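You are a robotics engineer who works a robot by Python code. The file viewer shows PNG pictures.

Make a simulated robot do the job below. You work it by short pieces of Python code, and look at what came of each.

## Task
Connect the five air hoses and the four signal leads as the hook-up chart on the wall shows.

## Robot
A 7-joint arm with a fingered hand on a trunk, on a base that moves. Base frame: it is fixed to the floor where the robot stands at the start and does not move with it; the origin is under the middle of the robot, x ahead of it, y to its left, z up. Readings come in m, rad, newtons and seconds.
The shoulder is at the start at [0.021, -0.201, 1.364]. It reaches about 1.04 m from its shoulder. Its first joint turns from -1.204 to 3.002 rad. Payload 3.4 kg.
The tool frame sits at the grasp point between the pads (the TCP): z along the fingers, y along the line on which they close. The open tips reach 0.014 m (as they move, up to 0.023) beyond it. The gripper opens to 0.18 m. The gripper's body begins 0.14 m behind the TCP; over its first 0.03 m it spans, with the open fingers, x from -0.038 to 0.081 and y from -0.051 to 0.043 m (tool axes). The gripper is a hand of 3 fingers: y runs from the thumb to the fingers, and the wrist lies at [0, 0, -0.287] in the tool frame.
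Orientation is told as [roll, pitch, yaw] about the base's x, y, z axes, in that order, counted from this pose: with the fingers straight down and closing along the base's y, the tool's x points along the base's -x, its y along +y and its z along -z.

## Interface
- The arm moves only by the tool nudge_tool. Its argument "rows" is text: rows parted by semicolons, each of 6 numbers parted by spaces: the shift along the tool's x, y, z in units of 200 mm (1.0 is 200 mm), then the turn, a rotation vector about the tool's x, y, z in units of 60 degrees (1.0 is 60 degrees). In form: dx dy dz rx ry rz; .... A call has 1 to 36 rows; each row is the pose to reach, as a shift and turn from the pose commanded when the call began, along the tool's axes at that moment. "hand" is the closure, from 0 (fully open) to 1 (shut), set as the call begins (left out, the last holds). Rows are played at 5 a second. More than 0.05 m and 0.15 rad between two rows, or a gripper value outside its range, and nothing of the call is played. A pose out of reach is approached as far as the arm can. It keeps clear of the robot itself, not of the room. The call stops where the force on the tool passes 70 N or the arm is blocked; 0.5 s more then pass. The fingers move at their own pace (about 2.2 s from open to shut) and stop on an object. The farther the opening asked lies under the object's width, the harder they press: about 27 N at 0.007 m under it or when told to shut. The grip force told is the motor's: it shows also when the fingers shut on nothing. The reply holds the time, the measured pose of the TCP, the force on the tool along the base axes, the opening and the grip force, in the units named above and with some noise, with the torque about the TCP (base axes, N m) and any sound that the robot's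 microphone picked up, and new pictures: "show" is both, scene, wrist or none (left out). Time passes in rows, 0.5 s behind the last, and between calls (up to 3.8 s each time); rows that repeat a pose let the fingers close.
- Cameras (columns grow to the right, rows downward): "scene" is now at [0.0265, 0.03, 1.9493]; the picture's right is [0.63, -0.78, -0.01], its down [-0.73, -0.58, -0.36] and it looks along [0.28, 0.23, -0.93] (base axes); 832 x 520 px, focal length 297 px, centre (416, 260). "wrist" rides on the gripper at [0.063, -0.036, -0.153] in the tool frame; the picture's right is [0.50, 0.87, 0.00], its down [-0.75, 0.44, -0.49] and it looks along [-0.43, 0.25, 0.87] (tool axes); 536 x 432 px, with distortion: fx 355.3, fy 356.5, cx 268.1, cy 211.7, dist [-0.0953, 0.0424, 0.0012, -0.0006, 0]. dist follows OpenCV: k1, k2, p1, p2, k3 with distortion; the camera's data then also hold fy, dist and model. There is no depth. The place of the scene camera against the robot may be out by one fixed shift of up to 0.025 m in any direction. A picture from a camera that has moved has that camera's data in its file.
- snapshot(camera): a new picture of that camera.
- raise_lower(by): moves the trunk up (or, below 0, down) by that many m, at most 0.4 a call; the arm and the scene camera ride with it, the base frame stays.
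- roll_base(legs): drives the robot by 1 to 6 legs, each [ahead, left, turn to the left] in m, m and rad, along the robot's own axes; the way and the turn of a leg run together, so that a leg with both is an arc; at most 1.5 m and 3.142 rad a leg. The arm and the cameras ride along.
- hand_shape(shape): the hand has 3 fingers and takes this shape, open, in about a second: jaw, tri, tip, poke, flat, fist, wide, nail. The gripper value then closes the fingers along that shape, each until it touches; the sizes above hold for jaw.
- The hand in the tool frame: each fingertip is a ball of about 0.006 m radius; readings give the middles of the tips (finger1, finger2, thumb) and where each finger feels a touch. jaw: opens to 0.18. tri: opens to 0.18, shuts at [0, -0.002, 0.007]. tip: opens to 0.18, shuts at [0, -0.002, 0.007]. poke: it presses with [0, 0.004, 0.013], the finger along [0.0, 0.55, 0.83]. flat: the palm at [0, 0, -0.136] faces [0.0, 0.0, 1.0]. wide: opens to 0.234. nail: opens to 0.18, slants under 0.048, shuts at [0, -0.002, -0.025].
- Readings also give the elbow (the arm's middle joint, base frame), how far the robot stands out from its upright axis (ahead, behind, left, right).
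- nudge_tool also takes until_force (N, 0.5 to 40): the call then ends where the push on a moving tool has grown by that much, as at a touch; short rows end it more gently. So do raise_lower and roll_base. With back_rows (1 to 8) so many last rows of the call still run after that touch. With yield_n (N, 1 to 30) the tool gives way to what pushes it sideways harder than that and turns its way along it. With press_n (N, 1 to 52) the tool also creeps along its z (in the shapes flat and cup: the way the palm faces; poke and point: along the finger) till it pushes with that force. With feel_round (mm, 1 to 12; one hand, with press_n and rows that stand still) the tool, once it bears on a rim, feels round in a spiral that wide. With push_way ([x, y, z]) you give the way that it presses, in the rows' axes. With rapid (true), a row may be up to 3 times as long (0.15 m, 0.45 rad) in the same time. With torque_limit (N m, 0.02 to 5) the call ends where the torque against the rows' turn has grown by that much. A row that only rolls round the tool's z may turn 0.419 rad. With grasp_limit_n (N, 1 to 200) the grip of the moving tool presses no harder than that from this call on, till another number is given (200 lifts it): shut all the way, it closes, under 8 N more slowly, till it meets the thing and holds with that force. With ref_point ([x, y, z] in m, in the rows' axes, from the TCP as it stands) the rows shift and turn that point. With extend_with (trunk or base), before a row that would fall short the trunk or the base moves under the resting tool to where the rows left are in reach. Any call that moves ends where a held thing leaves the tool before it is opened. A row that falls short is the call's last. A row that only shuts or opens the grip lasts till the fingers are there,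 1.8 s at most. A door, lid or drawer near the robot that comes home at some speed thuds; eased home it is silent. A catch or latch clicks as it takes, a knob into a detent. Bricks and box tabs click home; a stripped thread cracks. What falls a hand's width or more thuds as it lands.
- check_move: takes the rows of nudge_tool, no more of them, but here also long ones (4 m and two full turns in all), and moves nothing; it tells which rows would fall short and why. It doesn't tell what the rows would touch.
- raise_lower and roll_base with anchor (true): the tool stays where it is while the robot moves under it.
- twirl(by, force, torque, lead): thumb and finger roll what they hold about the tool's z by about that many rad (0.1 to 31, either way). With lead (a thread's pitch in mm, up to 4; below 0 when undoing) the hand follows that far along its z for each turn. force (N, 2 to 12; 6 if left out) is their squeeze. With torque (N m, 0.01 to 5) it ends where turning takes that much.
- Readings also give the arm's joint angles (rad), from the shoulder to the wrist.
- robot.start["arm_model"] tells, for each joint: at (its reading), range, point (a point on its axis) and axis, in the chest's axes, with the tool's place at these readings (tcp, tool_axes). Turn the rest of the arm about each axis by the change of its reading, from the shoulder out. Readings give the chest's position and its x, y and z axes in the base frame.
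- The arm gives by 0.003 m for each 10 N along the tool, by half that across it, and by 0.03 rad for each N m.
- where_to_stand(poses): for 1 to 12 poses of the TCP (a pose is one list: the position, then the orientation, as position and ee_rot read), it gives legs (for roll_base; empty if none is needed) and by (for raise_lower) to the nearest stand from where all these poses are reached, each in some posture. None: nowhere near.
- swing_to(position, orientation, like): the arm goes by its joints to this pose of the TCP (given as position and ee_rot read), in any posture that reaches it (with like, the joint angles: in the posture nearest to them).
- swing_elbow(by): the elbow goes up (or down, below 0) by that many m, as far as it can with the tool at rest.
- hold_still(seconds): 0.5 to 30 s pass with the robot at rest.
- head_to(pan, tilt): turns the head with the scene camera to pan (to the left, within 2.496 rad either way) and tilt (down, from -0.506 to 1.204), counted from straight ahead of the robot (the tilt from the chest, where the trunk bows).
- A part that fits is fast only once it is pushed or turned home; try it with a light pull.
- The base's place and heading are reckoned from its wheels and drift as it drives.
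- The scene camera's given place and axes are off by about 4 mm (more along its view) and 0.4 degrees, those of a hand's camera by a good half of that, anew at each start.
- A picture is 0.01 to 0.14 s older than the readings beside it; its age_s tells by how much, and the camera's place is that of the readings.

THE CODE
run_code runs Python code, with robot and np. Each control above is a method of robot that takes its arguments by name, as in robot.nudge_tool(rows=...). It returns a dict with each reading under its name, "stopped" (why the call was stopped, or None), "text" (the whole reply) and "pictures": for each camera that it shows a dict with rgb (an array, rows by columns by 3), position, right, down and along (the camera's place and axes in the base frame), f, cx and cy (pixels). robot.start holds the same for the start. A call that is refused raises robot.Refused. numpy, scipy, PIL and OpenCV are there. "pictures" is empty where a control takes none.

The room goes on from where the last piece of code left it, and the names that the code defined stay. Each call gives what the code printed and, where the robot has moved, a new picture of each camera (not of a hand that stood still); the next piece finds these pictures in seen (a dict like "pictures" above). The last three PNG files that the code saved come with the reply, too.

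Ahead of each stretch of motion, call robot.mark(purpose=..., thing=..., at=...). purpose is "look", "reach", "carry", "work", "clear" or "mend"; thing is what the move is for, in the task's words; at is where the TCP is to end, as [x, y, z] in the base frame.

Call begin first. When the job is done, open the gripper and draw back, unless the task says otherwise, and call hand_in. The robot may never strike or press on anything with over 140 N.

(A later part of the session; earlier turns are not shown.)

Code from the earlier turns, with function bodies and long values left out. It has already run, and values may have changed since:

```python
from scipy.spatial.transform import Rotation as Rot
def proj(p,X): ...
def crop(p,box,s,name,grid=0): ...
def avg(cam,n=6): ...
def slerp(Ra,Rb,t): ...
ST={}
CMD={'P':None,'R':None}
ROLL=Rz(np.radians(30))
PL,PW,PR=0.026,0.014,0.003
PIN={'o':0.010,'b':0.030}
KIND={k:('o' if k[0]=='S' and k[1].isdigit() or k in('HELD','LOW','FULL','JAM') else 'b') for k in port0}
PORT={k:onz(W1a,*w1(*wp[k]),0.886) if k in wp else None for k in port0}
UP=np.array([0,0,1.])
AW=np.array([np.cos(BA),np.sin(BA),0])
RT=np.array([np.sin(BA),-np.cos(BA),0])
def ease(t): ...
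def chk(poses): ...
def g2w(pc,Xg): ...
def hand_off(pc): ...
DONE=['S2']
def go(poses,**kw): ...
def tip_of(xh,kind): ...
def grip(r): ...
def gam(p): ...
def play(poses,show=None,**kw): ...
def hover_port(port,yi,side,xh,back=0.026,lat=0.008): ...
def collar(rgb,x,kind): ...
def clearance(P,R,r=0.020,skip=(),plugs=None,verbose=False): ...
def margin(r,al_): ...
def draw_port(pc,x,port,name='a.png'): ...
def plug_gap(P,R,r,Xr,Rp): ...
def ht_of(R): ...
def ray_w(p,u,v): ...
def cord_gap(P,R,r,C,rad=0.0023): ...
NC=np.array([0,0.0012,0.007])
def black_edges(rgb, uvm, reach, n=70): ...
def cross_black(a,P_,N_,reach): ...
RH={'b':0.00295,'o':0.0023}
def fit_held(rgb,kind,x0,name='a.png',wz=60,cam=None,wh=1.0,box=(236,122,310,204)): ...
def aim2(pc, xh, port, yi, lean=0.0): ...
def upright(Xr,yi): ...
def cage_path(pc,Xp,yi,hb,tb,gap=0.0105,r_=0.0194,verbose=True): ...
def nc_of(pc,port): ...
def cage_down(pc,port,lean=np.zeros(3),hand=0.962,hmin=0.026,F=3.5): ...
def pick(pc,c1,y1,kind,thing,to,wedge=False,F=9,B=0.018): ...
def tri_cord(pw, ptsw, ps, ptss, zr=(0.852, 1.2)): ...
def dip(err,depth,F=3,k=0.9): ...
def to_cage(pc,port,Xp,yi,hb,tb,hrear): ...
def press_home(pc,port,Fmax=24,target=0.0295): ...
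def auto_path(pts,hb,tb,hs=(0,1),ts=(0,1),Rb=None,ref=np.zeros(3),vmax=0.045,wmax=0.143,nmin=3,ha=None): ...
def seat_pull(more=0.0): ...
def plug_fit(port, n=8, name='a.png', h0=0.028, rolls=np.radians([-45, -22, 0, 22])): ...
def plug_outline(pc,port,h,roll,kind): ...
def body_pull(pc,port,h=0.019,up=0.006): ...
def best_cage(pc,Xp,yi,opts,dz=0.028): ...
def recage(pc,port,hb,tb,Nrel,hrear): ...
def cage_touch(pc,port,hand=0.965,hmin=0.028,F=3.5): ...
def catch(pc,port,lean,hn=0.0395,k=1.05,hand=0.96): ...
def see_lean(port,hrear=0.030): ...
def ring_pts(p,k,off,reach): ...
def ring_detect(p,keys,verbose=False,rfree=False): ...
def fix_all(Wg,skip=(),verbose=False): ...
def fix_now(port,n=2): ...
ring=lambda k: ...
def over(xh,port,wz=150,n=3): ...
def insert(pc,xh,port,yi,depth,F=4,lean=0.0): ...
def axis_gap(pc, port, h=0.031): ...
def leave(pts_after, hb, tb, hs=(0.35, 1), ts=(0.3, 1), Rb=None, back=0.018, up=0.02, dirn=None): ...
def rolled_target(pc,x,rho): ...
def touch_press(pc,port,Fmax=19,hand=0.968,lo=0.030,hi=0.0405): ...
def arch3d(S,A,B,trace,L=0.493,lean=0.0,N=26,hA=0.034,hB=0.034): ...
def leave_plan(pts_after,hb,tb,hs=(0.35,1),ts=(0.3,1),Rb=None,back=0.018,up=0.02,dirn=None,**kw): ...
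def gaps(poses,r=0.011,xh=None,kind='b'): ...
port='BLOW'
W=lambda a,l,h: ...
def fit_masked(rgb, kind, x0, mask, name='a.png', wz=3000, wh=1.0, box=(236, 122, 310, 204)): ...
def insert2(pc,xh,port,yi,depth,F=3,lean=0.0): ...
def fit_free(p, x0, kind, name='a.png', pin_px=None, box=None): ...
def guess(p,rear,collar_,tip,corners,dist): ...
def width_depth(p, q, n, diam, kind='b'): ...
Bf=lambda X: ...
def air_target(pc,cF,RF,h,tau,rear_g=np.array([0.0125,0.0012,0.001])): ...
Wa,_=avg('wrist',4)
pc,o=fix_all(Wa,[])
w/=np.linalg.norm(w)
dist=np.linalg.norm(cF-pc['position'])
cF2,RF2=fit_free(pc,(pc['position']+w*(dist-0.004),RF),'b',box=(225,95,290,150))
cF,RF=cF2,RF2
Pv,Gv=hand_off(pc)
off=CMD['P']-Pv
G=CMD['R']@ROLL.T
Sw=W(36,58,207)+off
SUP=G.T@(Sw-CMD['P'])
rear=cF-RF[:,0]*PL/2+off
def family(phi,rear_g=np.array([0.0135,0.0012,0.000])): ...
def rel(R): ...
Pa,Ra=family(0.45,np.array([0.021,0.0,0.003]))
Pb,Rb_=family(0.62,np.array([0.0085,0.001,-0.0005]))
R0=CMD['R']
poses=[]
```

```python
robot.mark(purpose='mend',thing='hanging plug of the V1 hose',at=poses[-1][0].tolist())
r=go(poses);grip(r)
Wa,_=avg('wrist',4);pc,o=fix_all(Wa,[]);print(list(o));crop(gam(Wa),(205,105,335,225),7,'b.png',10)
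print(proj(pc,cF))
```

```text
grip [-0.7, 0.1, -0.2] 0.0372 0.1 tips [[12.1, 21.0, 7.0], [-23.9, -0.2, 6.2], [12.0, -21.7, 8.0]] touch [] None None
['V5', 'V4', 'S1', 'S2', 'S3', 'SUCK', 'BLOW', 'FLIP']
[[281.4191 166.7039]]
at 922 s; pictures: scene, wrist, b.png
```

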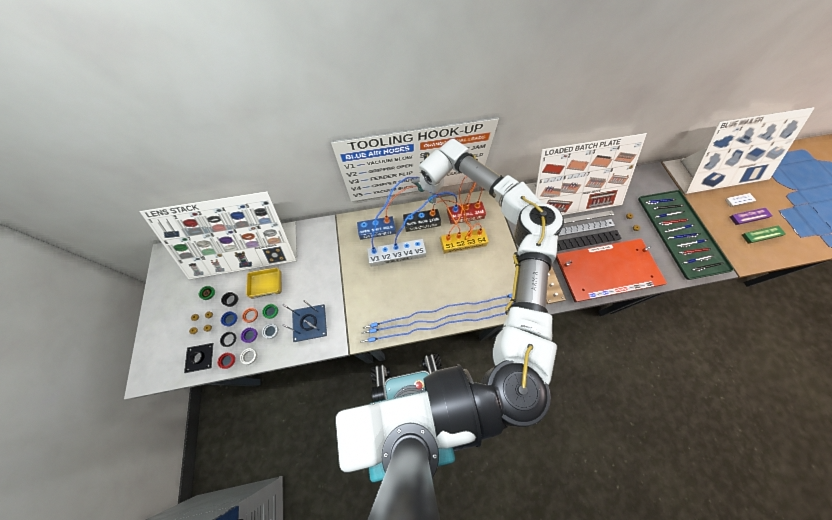

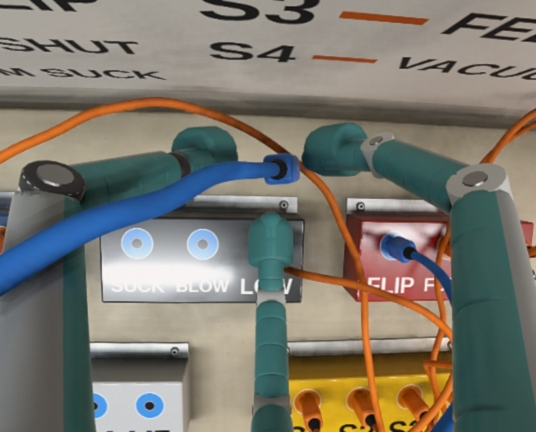

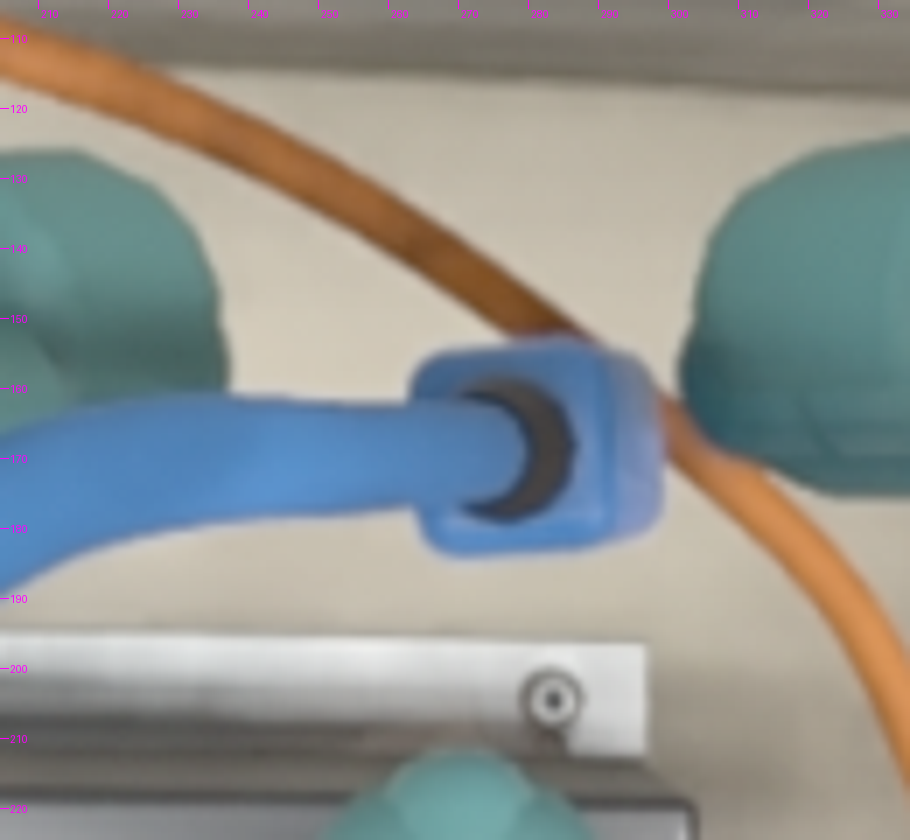

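```python
cF3,RF3=fit_free(pc,(cF,RF),'b',box=(250,140,310,195))
Pv,Gv=hand_off(pc);rg=Gv.T@(cF3-RF3[:,0]*PL/2-Pv);RF=RF3;print(rg,rel(Gv@ROLL))
```

```text
centre [0.8982 0.1749 0.9745] bf [55.2171  0.6877 82.803 ] axis [ 0.0538 -0.3119 -0.9486] res 0.4 56 26
[0.0088 0.0038 0.0005] [22.6 13.6 -5.1]
at 922 s; pictures: a.png
```

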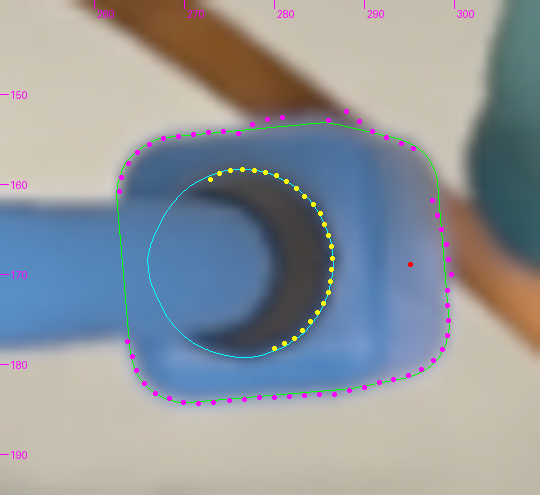

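```python
P0=CMD['P'].copy();R_=CMD['R']
r=play([(P0,R_)]*4,hand=0.95,grasp_limit_n=7);grip(r)
Wa,_=avg('wrist',4);crop(gam(Wa),(225,125,315,215),9,'b.png',10)
xh=fit_masked(Wa['rgb'],'b',np.r_[0.008,0.001,0.0,np.radians(22),np.radians(5),0,0.0048],lambda Q:Q[:,1]<0,wz=300)
print(margin(r,xh[3]))
```

```text
grip [0.4, 0.4, -0.4] 0.0144 5.1 tips [[3.2, 11.8, 6.8], [-7.7, 0.7, 5.8], [6.4, -11.7, 7.0]] touch [[3.1, 6.6, 6.4], [-3.2, 1.6, 6.6], [5.6, -6.8, 5.4]] None None
rear [0.0063 0.0008 0.0006] [20.   6.5 13.3] tip [-0.0127  0.0071  0.0529] res [0.67, 0.41, 0.51] 46 22 8
6.9
at 924 s; pictures: scene, wrist, b.png, a.png
```

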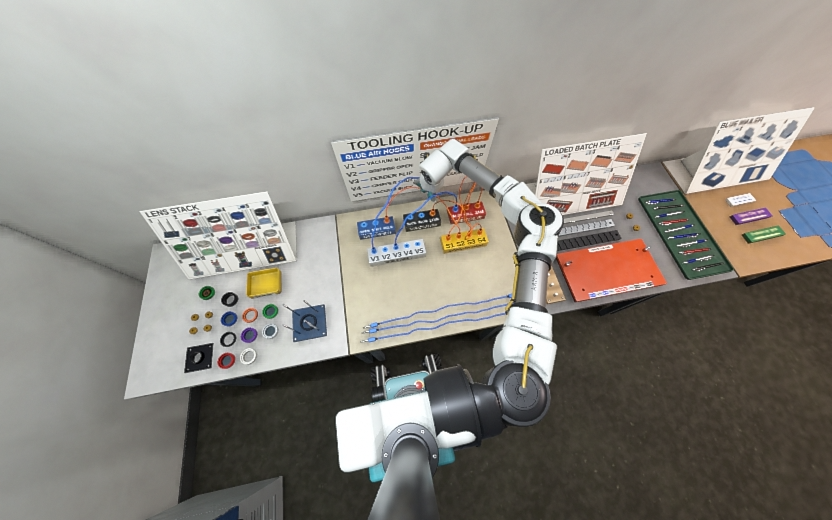

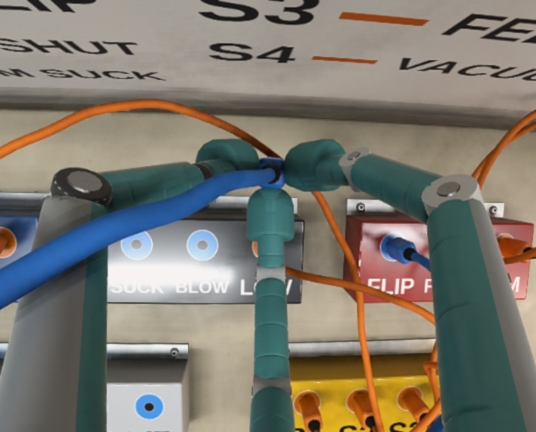

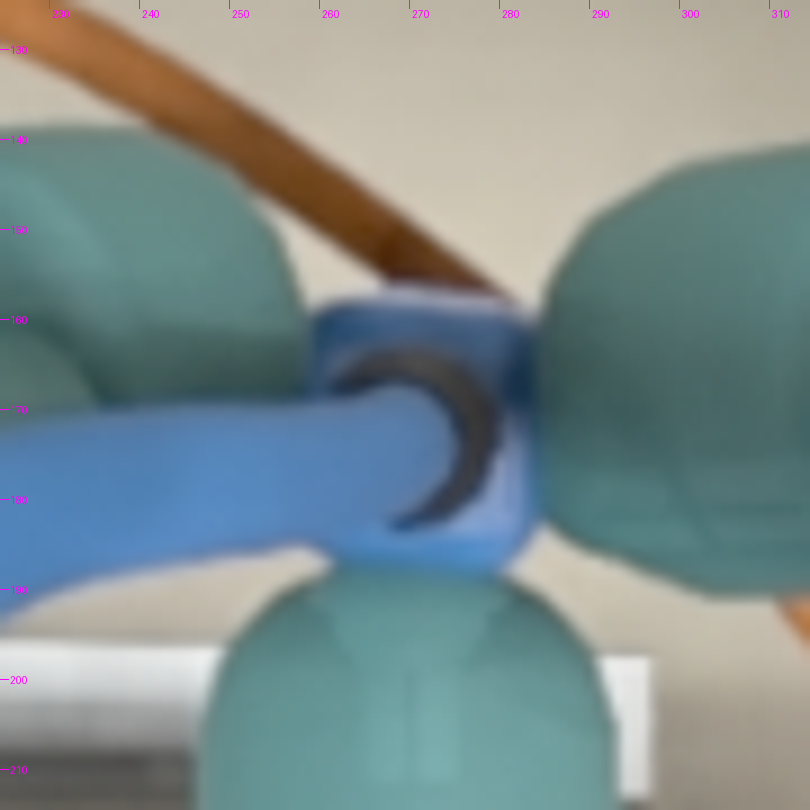

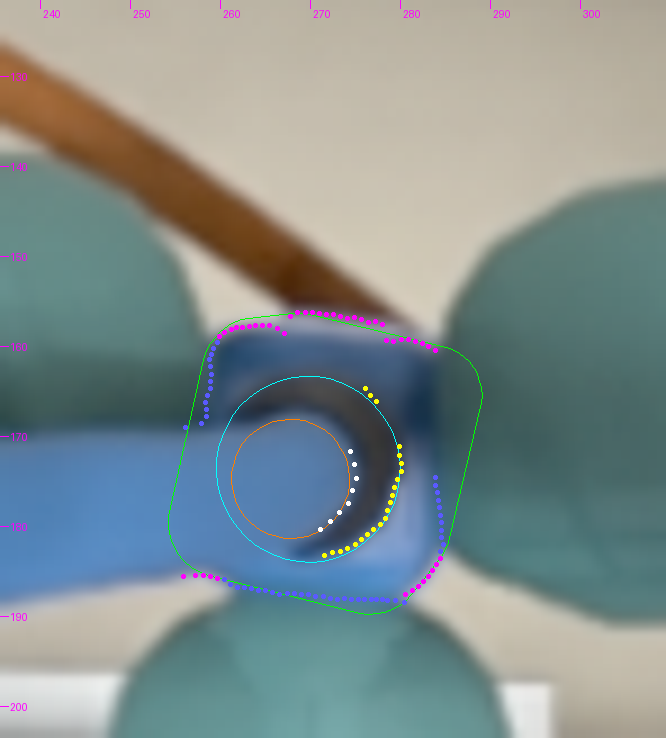

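```python
xh=np.r_[0.0063,0.0008,0.0006,np.radians([19,5.5,3]),0.0048]
z=collar(Wa['rgb'],xh,'b');print(z,tip_of(xh,'b'))
yi=-0.6
Ph,Rh,Pin=hover_port(port,yi,1,xh,back=0.010,lat=0);Ph=Ph-0.002*UP;P0=CMD['P'].copy()
poses=auto_path([P0,0.5*(P0+Ph)+0.004*UP+0.004*AW-0.008*RT,Ph],*ht_of(Rh),Rb=Rh,vmax=0.02,wmax=0.1);print(len(poses));gaps(poses,xh=xh)
robot.mark(purpose='carry',thing='V1 hose to BLOW',at=Pin.tolist())
r=go(poses,grasp_limit_n=12);grip(r)
Wa,_=avg('wrist',4);z=collar(Wa['rgb'],xh,'b');print(z);pc,o=fix_all(Wa,[port]);print(list(o));draw_port(pc,xh,port,'a.png');crop(gam(Wa),(225,125,315,215),9,'b.png',10)
```

```text
[ 0.1158 -0.3124] [-0.0118  0.0062  0.0533]
11
(47,10,91) h0.11 t23 | V3 f2 prox -1 | 33 camera / wall
(43,16,90) h0.06 t23 | V3 f2 prox -1 | 35 camera / wall
(38,23,89) h-0.01 t22 | V3 f2 prox 1 | 38 camera / wall
(32,30,87) h-0.09 t22 | V3 palm 2 | 42 camera / wall
(25,38,85) h-0.18 t21 | V3 palm 1 | 47 f2 thimble / LOW collar
(18,45,82) h-0.27 t21 | V3 palm 0 | 46 f1 thimble / LOW collar
(10,50,79) h-0.36 t20 | V3 palm -2 | 44 f1 thimble / LOW collar
(2,54,76) h-0.44 t20 | V3 palm -6 | 43 f1 thimble / LOW collar
(-5,57,72) h-0.51 t19 | V3 palm -9 | 43 f1 thimble / LOW collar
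(-10,60,70) h-0.56 t19 | V3 palm -11 | 44 f1 thimble / LOW collar
(-14,61,68) h-0.60 t19 | V3 palm -13 | 45 f1 thimble / LOW collar
grip [0.8, -0.2, 0.0] 0.0126 8.3 tips [[3.2, 11.8, 6.8], [-6.1, 0.3, 5.4], [6.3, -10.8, 6.1]] touch [[3.6, 8.1, 7.1], [-2.0, -0.6, 7.3], [7.6, -6.8, 5.5]] None None
[ 0.9107 -1.0421]
['V2', 'V4', 'V5', 'V3', 'S1', 'HELD', 'BLOW', 'LOW']
[0.0063 0.0008 0.0006] [19.   5.5  3. ] tip [-0.0144  0.0091  0.0143]
at 926 s; pictures: scene, wrist, a.png, b.png
```

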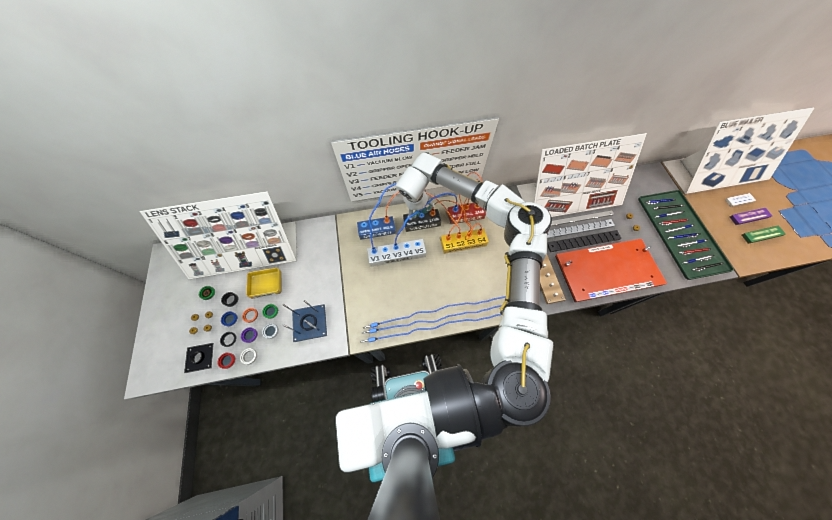

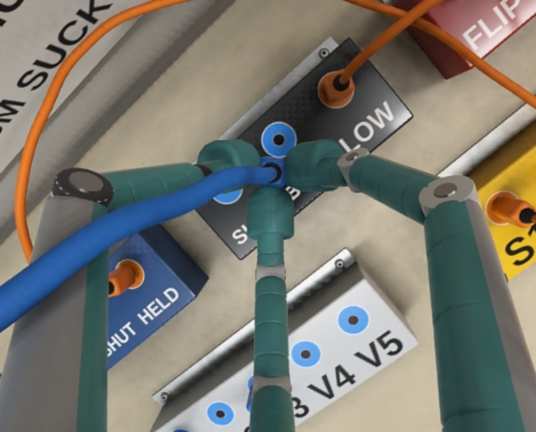

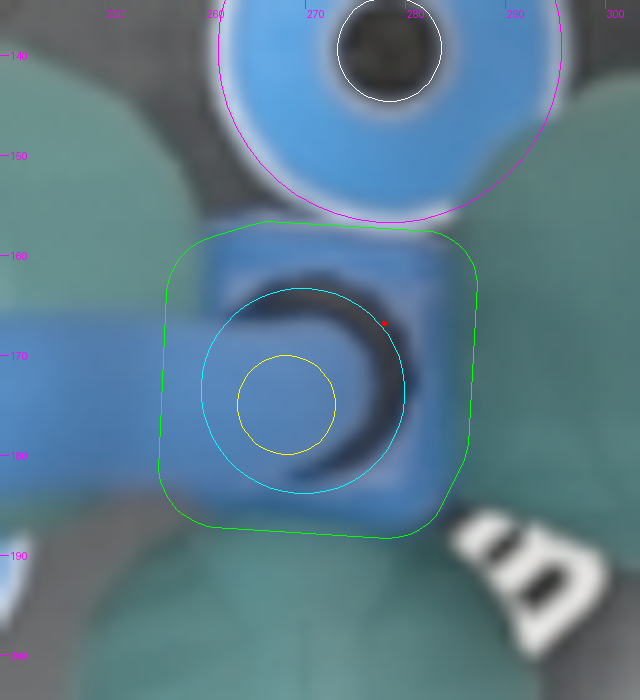

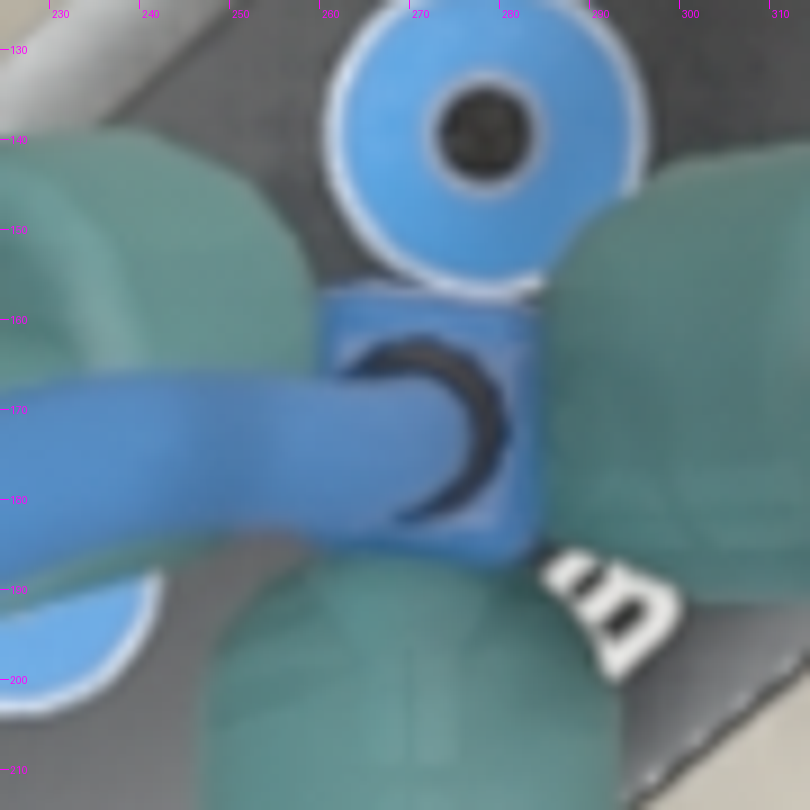

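```python
xh=np.r_[0.0067,0.0012,0.0008,np.radians([20,3.5,3]),0.0048];print(collar(Wa['rgb'],xh,'b'))
pc,xh,r=insert2(pc,xh,port,yi,0.020,F=3)
```

```text
[ 0.0212 -0.0728]
grip [0.0, -1.3, 0.2] 0.0126 8.4 tips [[3.2, 11.8, 6.8], [-5.6, 0.2, 4.5], [6.3, -10.8, 6.1]] touch [[3.6, 7.5, 7.3], [-2.6, 0.3, 7.2], [6.4, -7.1, 6.1]] None None
['V4', 'V5', 'SUCK', 'S1', 'HELD', 'BLOW', 'LOW'] collar [ 0.1 -0.3] err [ 0.0012 -0.0007  0.0051]
[0.0068 0.0013 0.0008] [20.5  3.3  3. ] tip [ 0.0012 -0.0007  0.0051]
grip [-0.6, -0.7, 0.1] 0.0126 10.8 tips [[3.2, 11.8, 6.8], [-5.6, 0.2, 4.5], [6.3, -10.8, 6.1]] touch [[4.8, 7.3, 7.3], [-1.9, -0.3, 5.8], [4.5, -6.2, 6.2]] stopped in row 9: the force on the tool changed by as much as was asked; the commanded pose now lies on the row's line, as far along as the tool got None
depth 0.0117 lat [-0.0008  0.0006]
collar [ 0.3 -0.6]
[0.0068 0.0013 0.0008] [20.5  3.3  3. ] tip [ 0.0002  0.0003 -0.0129]
at 934 s; pictures: scene, wrist, a.png, b.png
```

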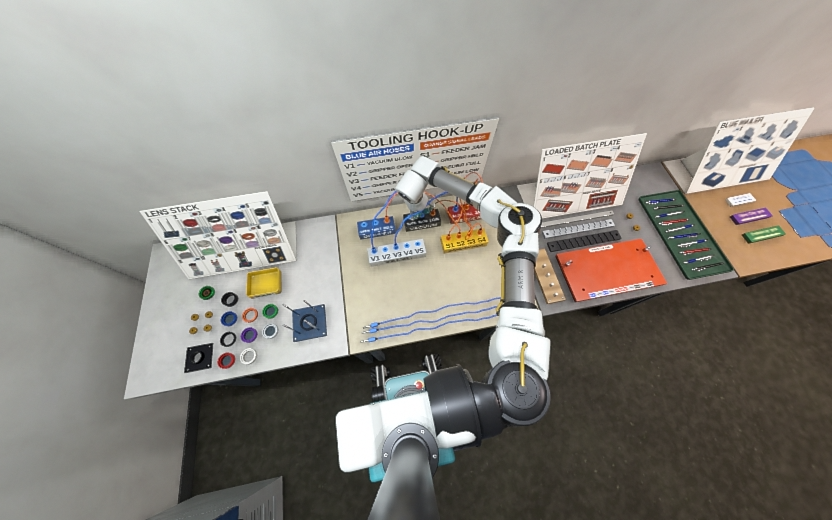

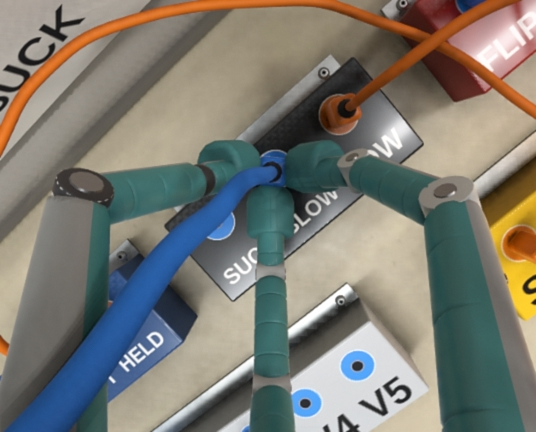

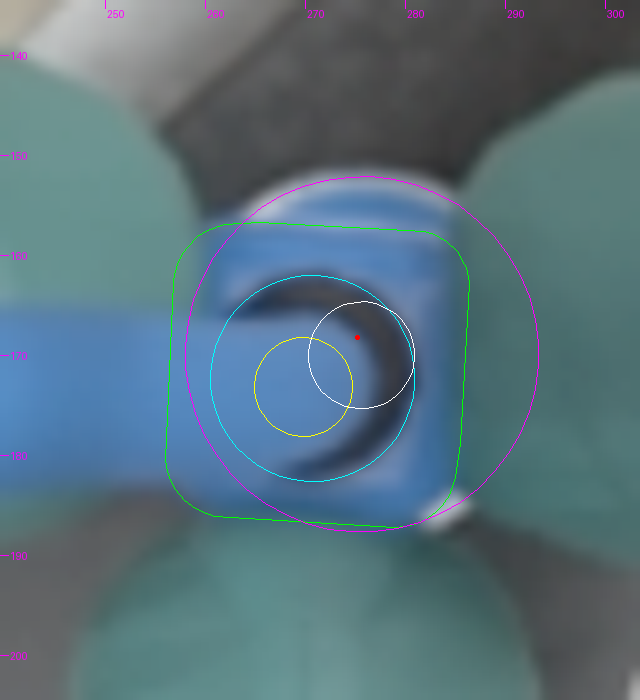

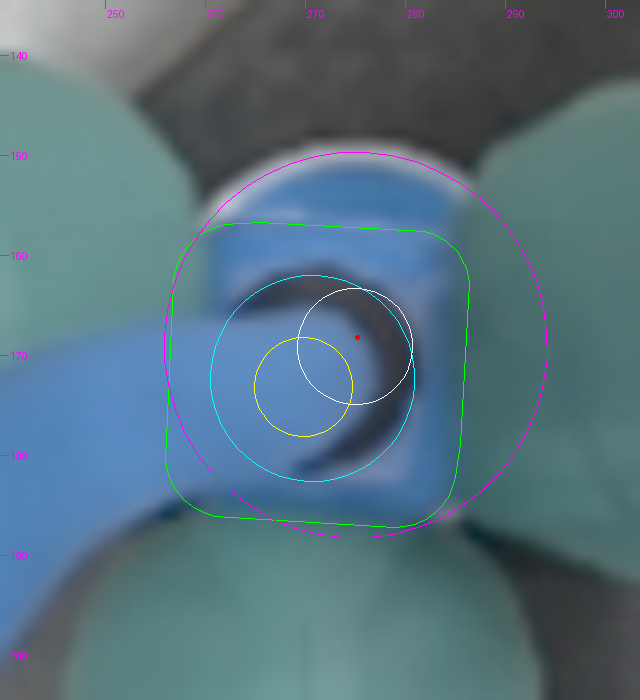

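```python
def push_held(pc,port,x,Fmax=22,F=20,hand=0.99,extra=0.011,low=0.002):
    # push the pinched plug on into its port, in short steps, till it snaps
    P1=CMD['P'].copy();R_=CMD['R'];z0=ST['P'].copy();d0=-(g2w(pc,tip_of(x,KIND[port]))-PORT[port])[2];todo=PIN[KIND[port]]-d0
    Pv,Gv=hand_off(pc);room=clearance(Pv,Gv@ROLL,0.010,plugs=[])[0];print('in',round(d0,4),'room',room)
    robot.mark(purpose='work',thing='press the plug home in '+port,at=(P1-todo*UP).tolist())
    r=play([(P1,R_)],hand=hand,grasp_limit_n=F);grip(r);h=0
    while h<todo+extra:
        n=3 if h+0.009<todo-0.002 else (2 if h+0.006<todo+0.003 else 1)
        r=play([(P1-(h+0.003*(i+1))*UP,R_) for i in range(n)]);h+=0.003*n
        e=ST['P']-z0;print(round(h,3),'in',round((d0-e[2])*1000,1),(e[:2]*1000).round(1),r['force'],r['width'],r['gripper_force'],r.get('heard'),r['stopped'])
        if r.get('heard') or r['stopped'] or r['force'][2]>Fmax or np.hypot(*r['force'][:2])>9 or room+e[2]<low+0.003 or np.hypot(*e[:2])>0.006: break
    grip(r);pc,o=fix_now(port,3);draw_port(pc,x,port,'b.png');return pc,r
pc,r=push_held(pc,port,xh)
```

```text
in 0.0129 room 0.025
grip [-0.2, -1.3, 1.0] 0.0129 14.2 tips [[2.5, 10.6, 6.5], [-5.6, 0.2, 4.5], [5.4, -9.2, 6.9]] touch [[3.5, 8.5, 6.9], [-1.6, 0.4, 7.0], [5.5, -5.9, 6.1]] None None
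0.009 in 17.6 [-0.6 -0.3] [-0.9, 2.0, 4.9] 0.0129 19.9 None None
0.015 in 21.0 [-2.2  0.6] [-1.8, 2.4, 9.2] 0.013 20.2 None None
0.018 in 23.7 [-1.4  1. ] [-2.7, 2.6, 10.5] 0.0133 19.8 None None
0.021 in 24.4 [-2.8  1.4] [-3.3, 2.4, 13.7] 0.0138 20.3 None None
0.024 in 35.2 [-4.7  0.9] [-4.6, 2.4, 1.6] 0.0074 0.1 None None
grip [-4.6, 2.4, 1.6] 0.0074 0.1 tips [[-5.6, 6.8, 7.0], [-10.5, -2.7, 7.5], [7.2, -12.2, 8.2]] touch [[-2.5, 5.3, 9.6], None, [7.6, -7.0, 6.6]] None None
[0.0068 0.0013 0.0008] [20.5  3.3  3. ] tip [-0.0038  0.0018 -0.0355]
at 938 s; pictures: scene, wrist, b.png
```

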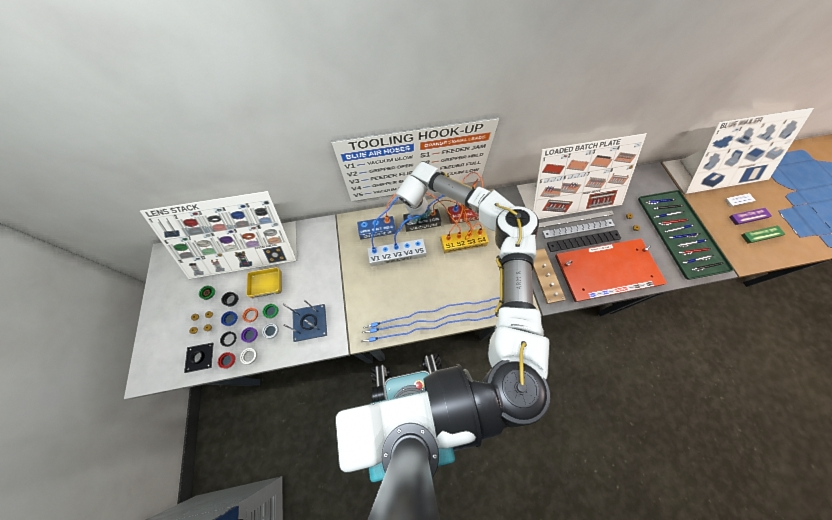

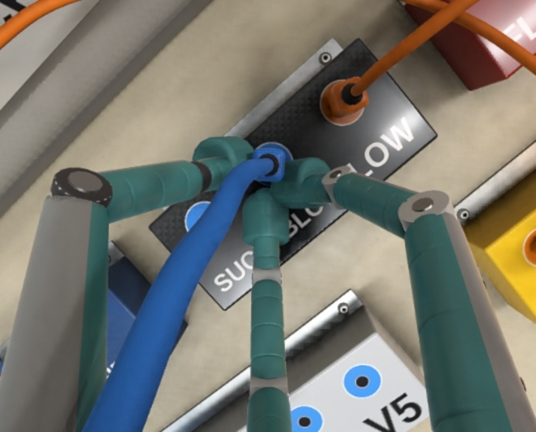

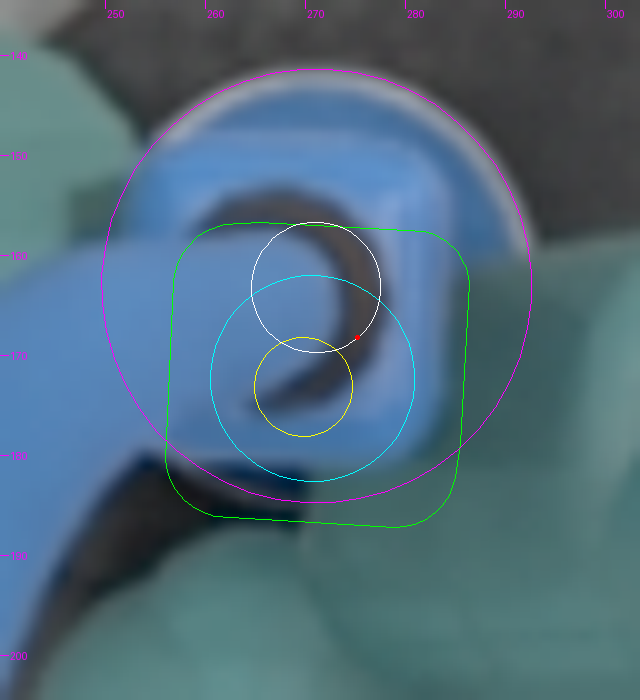

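```python
Xp=PORT[port]+[0,0,0.033]
CMD['P']=np.r_[CMD['P'][:2],ST['P'][2]]
r=play([(CMD['P'].copy(),CMD['R'])],hand=0.86,grasp_limit_n=9);grip(r)
pc,o=fix_now(port,2)
hb,tb=best_cage(pc,Xp,yi,[(-0.7,8)],dz=0.02)
pc,lean=to_cage(pc,port,Xp,yi,hb,tb,0.032)
```

```text
grip [0.1, -0.5, 0.8] 0.0263 0.0 tips [[9.4, 16.7, 6.5], [-19.2, -1.2, 6.4], [9.7, -16.4, 7.4]] touch [] None None
cage -0.7 8
3 every row is in reach [0.0011, 0.0039, 0.0083] (0.0102, 'f2 thimble / block')
grip [-2.2, 1.5, -4.7] 0.0267 0.1 tips [[9.4, 16.7, 6.5], [-19.2, -1.2, 6.4], [9.7, -16.4, 7.4]] touch [] None None
['V2', 'V4', 'V5', 'SUCK', 'V3', 'S1', 'HELD', 'BLOW', 'LOW'] lean [-0.0009  0.0029  0.    ] NC [ 0.0034 -0.0001  0.0406]
at 942 s; pictures: scene, wrist, a.png
```

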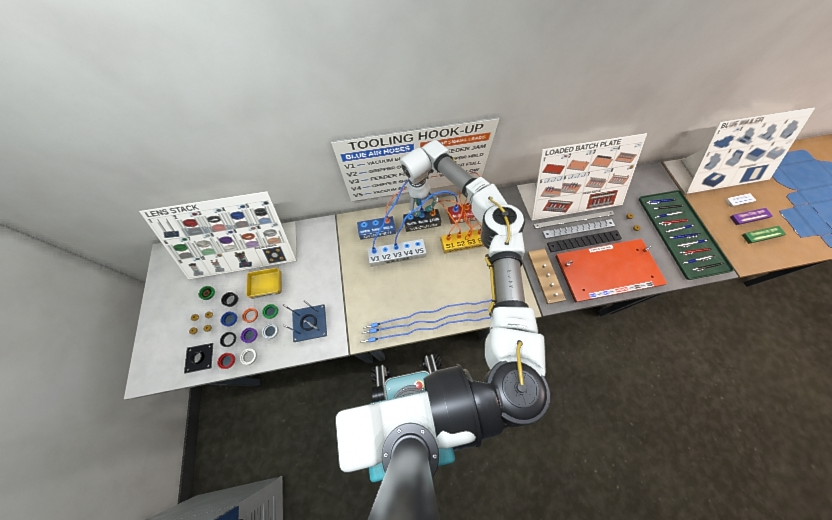

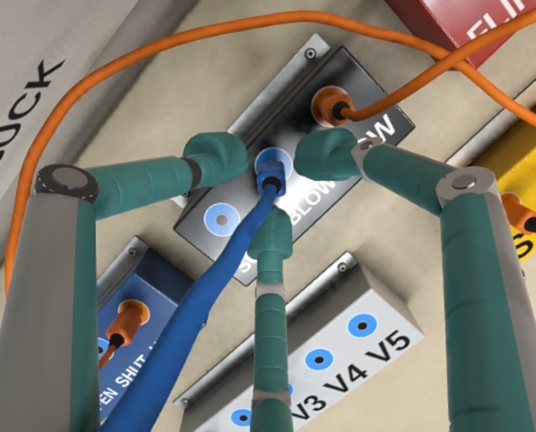

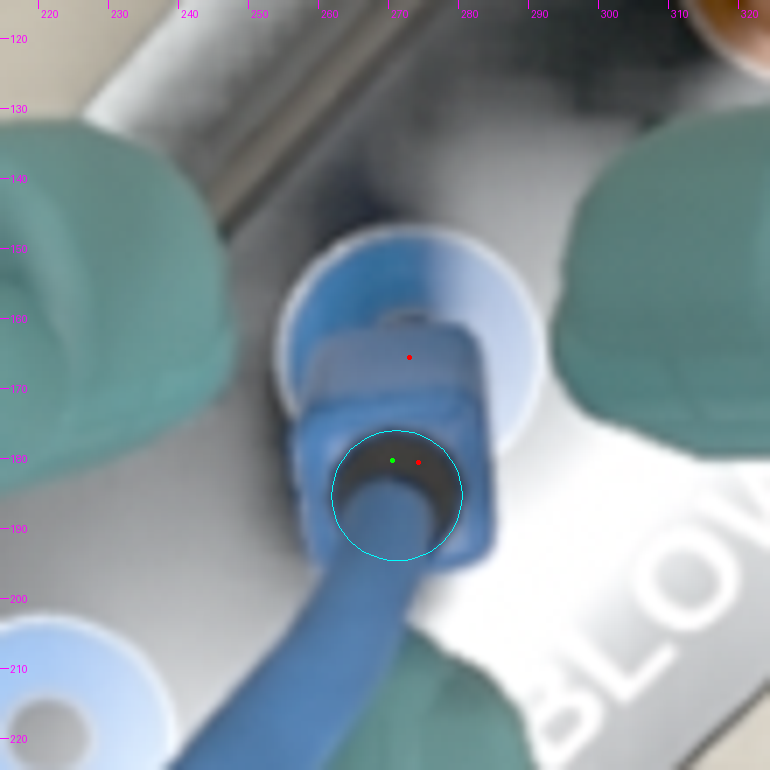

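```python
robot.mark(purpose='mend',thing='slacken the V1 hose round the hand',at=CMD['P'].tolist())
pc,lean=recage(pc,port,-0.05,np.radians(11),np.r_[lean[:2]*0.5,0.0405],0.036)
try:
    cF,RF=fit_free(pc,(PORT[port]+[0,0,0.025],np.stack([-UP,[np.cos(-0.7),np.sin(-0.7),0],np.cross(-UP,[np.cos(-0.7),np.sin(-0.7),0])],1)),'b',name='b.png',box=(240,145,305,210))
except Exception as e: print(e)
```

```text
grip [0.9, 0.1, 0.0] 0.0267 0.0 tips [[9.4, 16.7, 6.5], [-19.2, -1.2, 6.4], [9.7, -16.4, 7.4]] touch [] None None
['V5', 'V3', 'V4', 'S1', 'BLOW', 'FLIP'] lean [-0.0008 -0.0002  0.    ] NC [-0.0013  0.0007  0.0424]
centre [0.8453 0.2156 0.9361] bf [ 7.5507 47.3995 44.3508] axis [ 0.259   0.0784 -0.9627] res 0.62 25 12
at 943 s; pictures: scene, wrist, a.png, b.png
```

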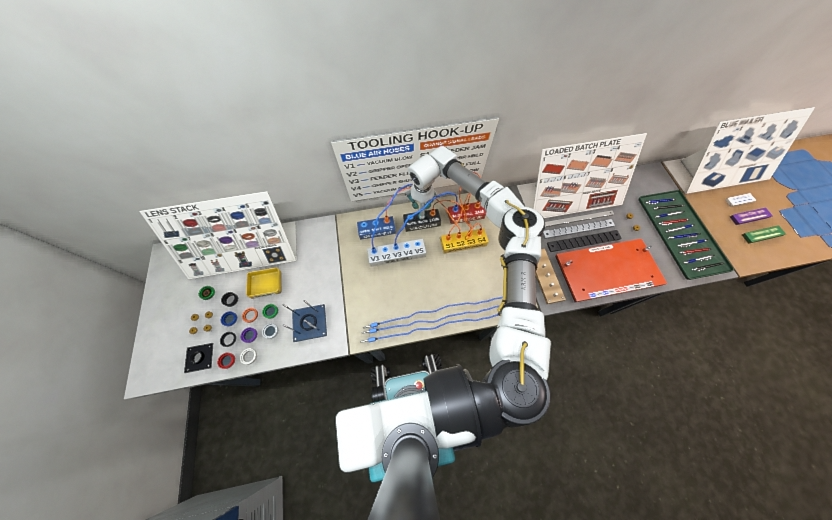

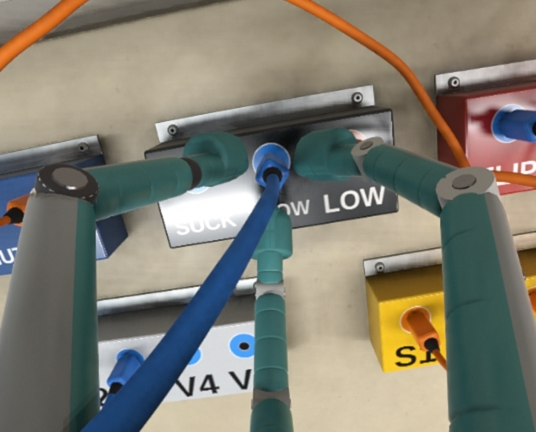

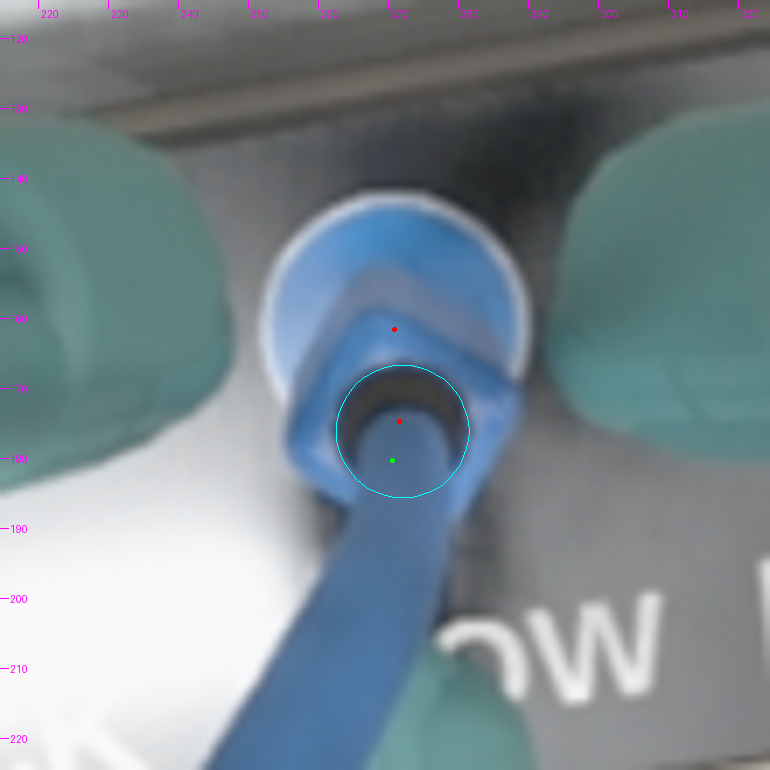

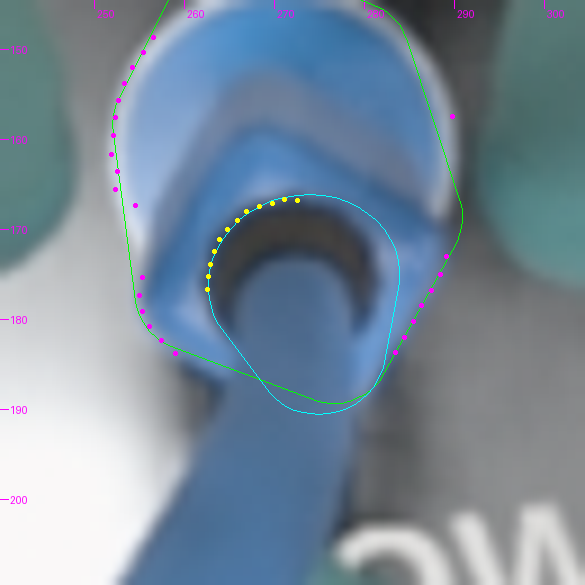

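```python
robot.mark(purpose='work',thing='press the plug home in BLOW',at=(CMD['P']-0.013*UP).tolist())
r=play([(CMD['P']+0.004*UP,CMD['R'])]);grip(r)
pc,o=fix_now(port,2)
pc=cage_down(pc,port,lean*0.5)
e=nc_of(pc,port)
if 0.036<e[2]<0.05 and np.hypot(*e[:2])<0.004:
    r=press_home(pc,port)
```

```text
grip [0.4, 1.0, -0.2] 0.0267 0.1 tips [[9.4, 16.7, 6.5], [-19.2, -1.2, 6.4], [9.7, -16.4, 7.4]] touch [] None None
grip [-0.5, 0.7, 1.8] 0.0098 6.0 tips [[5.3, 9.3, 7.3], [-10.1, 0.1, 7.3], [5.2, -8.6, 5.8]] touch [[2.9, 8.4, 11.8], [-7.7, 1.5, 9.7], [3.7, -3.5, 7.9]] None None
grip [-0.5, -0.4, 0.3] 0.0091 7.9 tips [[5.3, 9.3, 7.3], [-10.1, 0.1, 7.3], [5.2, -8.6, 5.8]] touch [[3.7, 9.2, 13.4], [-8.7, 2.8, 12.5], [2.6, -3.7, 6.9]] stopped in row 4: the force on the tool changed by as much as was asked; the commanded pose now lies on the row's line, as far along as the tool got None
['V5', 'V3', 'V4', 'S1', 'HELD', 'SUCK', 'BLOW', 'LOW', 'FLIP'] NC [-0.0006 -0.0006  0.042 ]
0.009 NC [-0.3 -1.2 40. ] [-1.8, -1.0, 9.1] None None
0.015 NC [-0.8 -2.2 38.3] [-4.1, -0.4, 14.2] None None
0.018 NC [-1.  -1.3 38. ] [-5.3, -1.1, 18.0] None None
0.021 NC [-0.8 -1.6 31.3] [-5.5, -0.5, 13.3] None None
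0.024 NC [ 0.4 -2.1 29. ] [-4.7, -0.6, 13.2] snap None
grip [-4.7, -0.6, 13.2] 0.0106 8.0 tips [[6.7, 8.5, 7.1], [-10.0, 0.6, 6.1], [3.9, -6.6, 6.0]] touch [[4.3, 9.2, 12.7], [-8.5, 2.0, 10.9], [3.3, -3.1, 6.8]] None snap
['V5', 'V3', 'S1', 'HELD'] NC [0.0001 0.0003 0.0273]
at 950 s; pictures: scene, wrist, a.png, b.png
```

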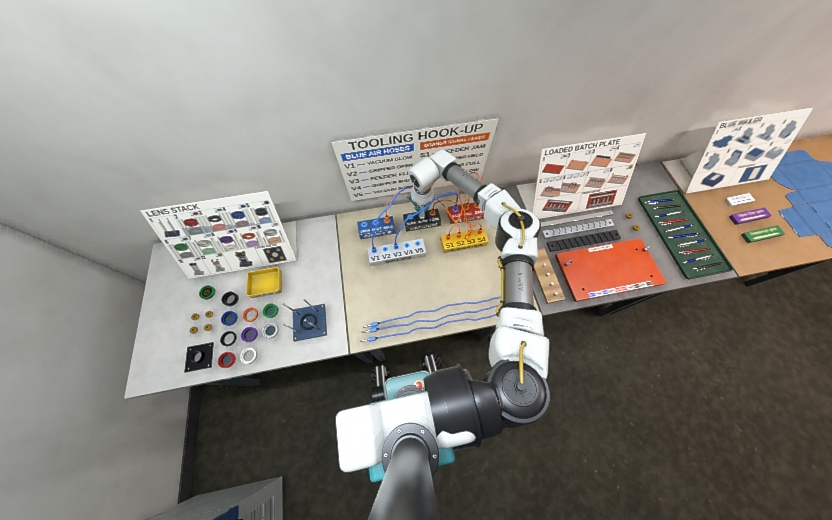

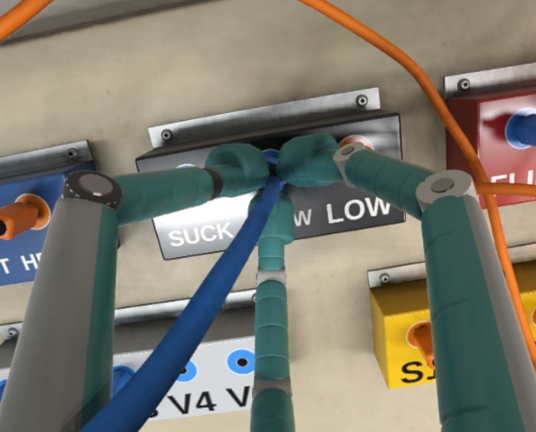

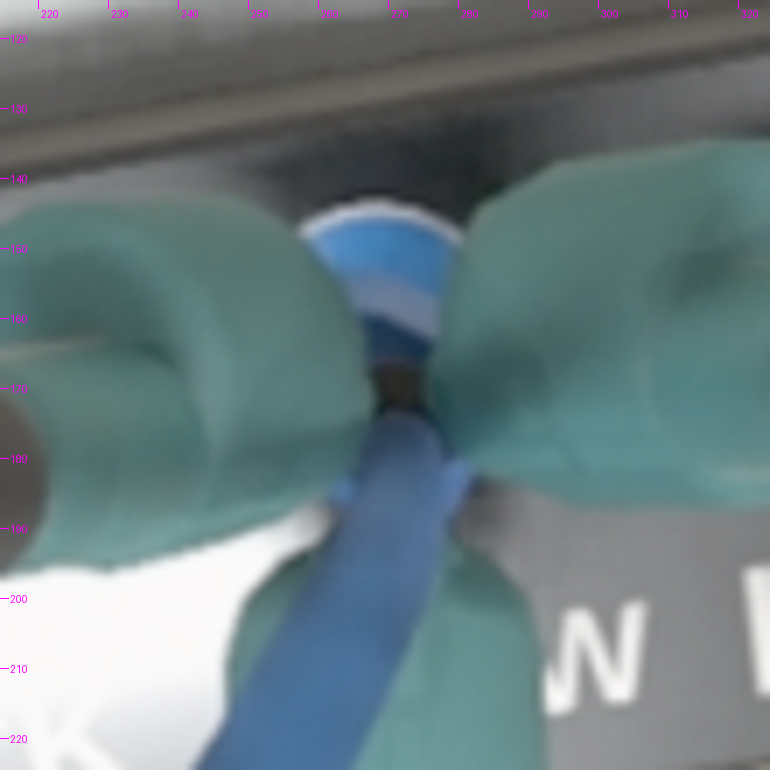

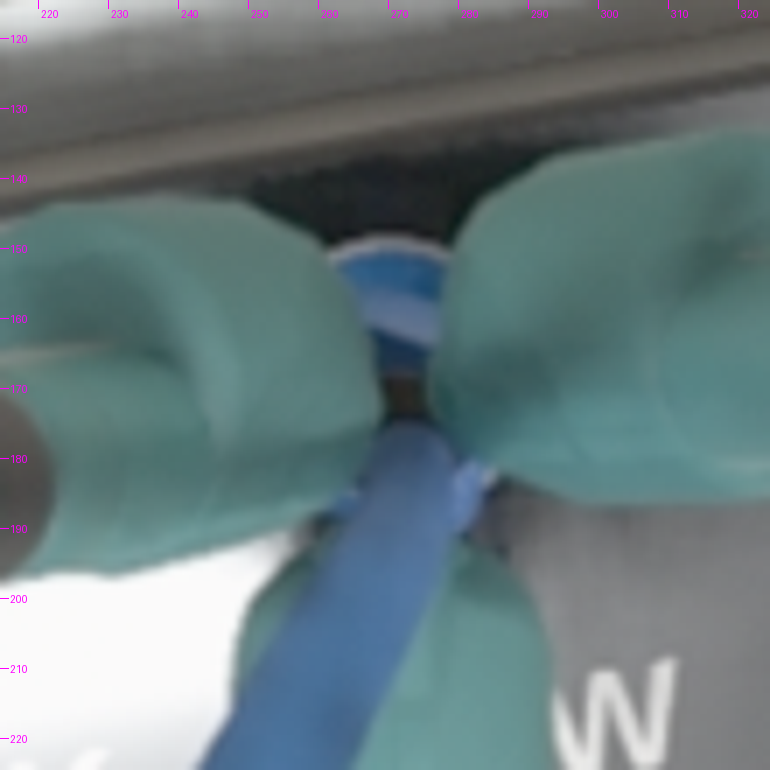

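```python
DONE.append('BLOW')
R_=CMD['R'];P0=np.r_[CMD['P'][:2],ST['P'][2]+0.002];Pc=CMD['P'];CMD['P']=P0
N0=P0+R_@ROLL.T@NC
for hb,tb in [(1.1,3),(1.1,8),(0.9,5)]:
    poses=auto_path([N0,N0+0.03*UP-0.002*AW,N0+0.085*UP-0.008*AW+0.014*RT],hb,np.radians(tb),hs=(0,0.7),ts=(0,0.6),ref=NC)
    CMD['P']=Pc;print(hb,tb,len(poses),chk(poses));CMD['P']=P0
CMD['P']=Pc
gaps(poses,r=0.0194)
Sa,_=avg('scene',4);crop(Sa,(360,140,480,260),8,'b.png',10)
```

```text
1.1 3 16 every row is in reach
1.1 8 16 every row is in reach
0.9 5 13 every row is in reach
(0,47,41) h0.01 t10 | V3 palm -17 | 3 f2 nose / BLOW
(0,47,46) h0.10 t9 | V3 palm -16 | 7 f2 nose / BLOW
(0,47,52) h0.22 t8 | V3 palm -13 | 9 f2 nose / BLOW collar
(0,47,60) h0.35 t7 | V3 palm -9 | 14 f2 nose / BLOW collar
(-1,47,68) h0.49 t6 | V3 f2 prox -7 | 21 f2 nose / BLOW collar
(-2,45,77) h0.62 t6 | V3 f2 prox -10 | 30 f2 nose / BLOW collar
(-3,44,85) h0.74 t5 | V3 f2 prox -5 | 38 f2 nose / BLOW collar
(-3,42,94) h0.83 t5 | V3 f2 prox -4 | 39 f1 mid / wall
(-4,39,102) h0.90 t5 | V3 f2 prox -1 | 39 f1 mid / wall
(-5,37,109) h0.90 t5 | V3 f2 prox 2 | 40 f1 mid / wall
(-6,35,115) h0.90 t5 | V3 f2 prox 5 | 40 f1 mid / wall
(-7,33,120) h0.90 t5 | V3 f2 prox 8 | 41 f1 mid / wall
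(-7,32,123) h0.90 t5 | V3 f2 prox 10 | 41 f1 mid / wall
at 950 s; pictures: scene, wrist, b.png
```

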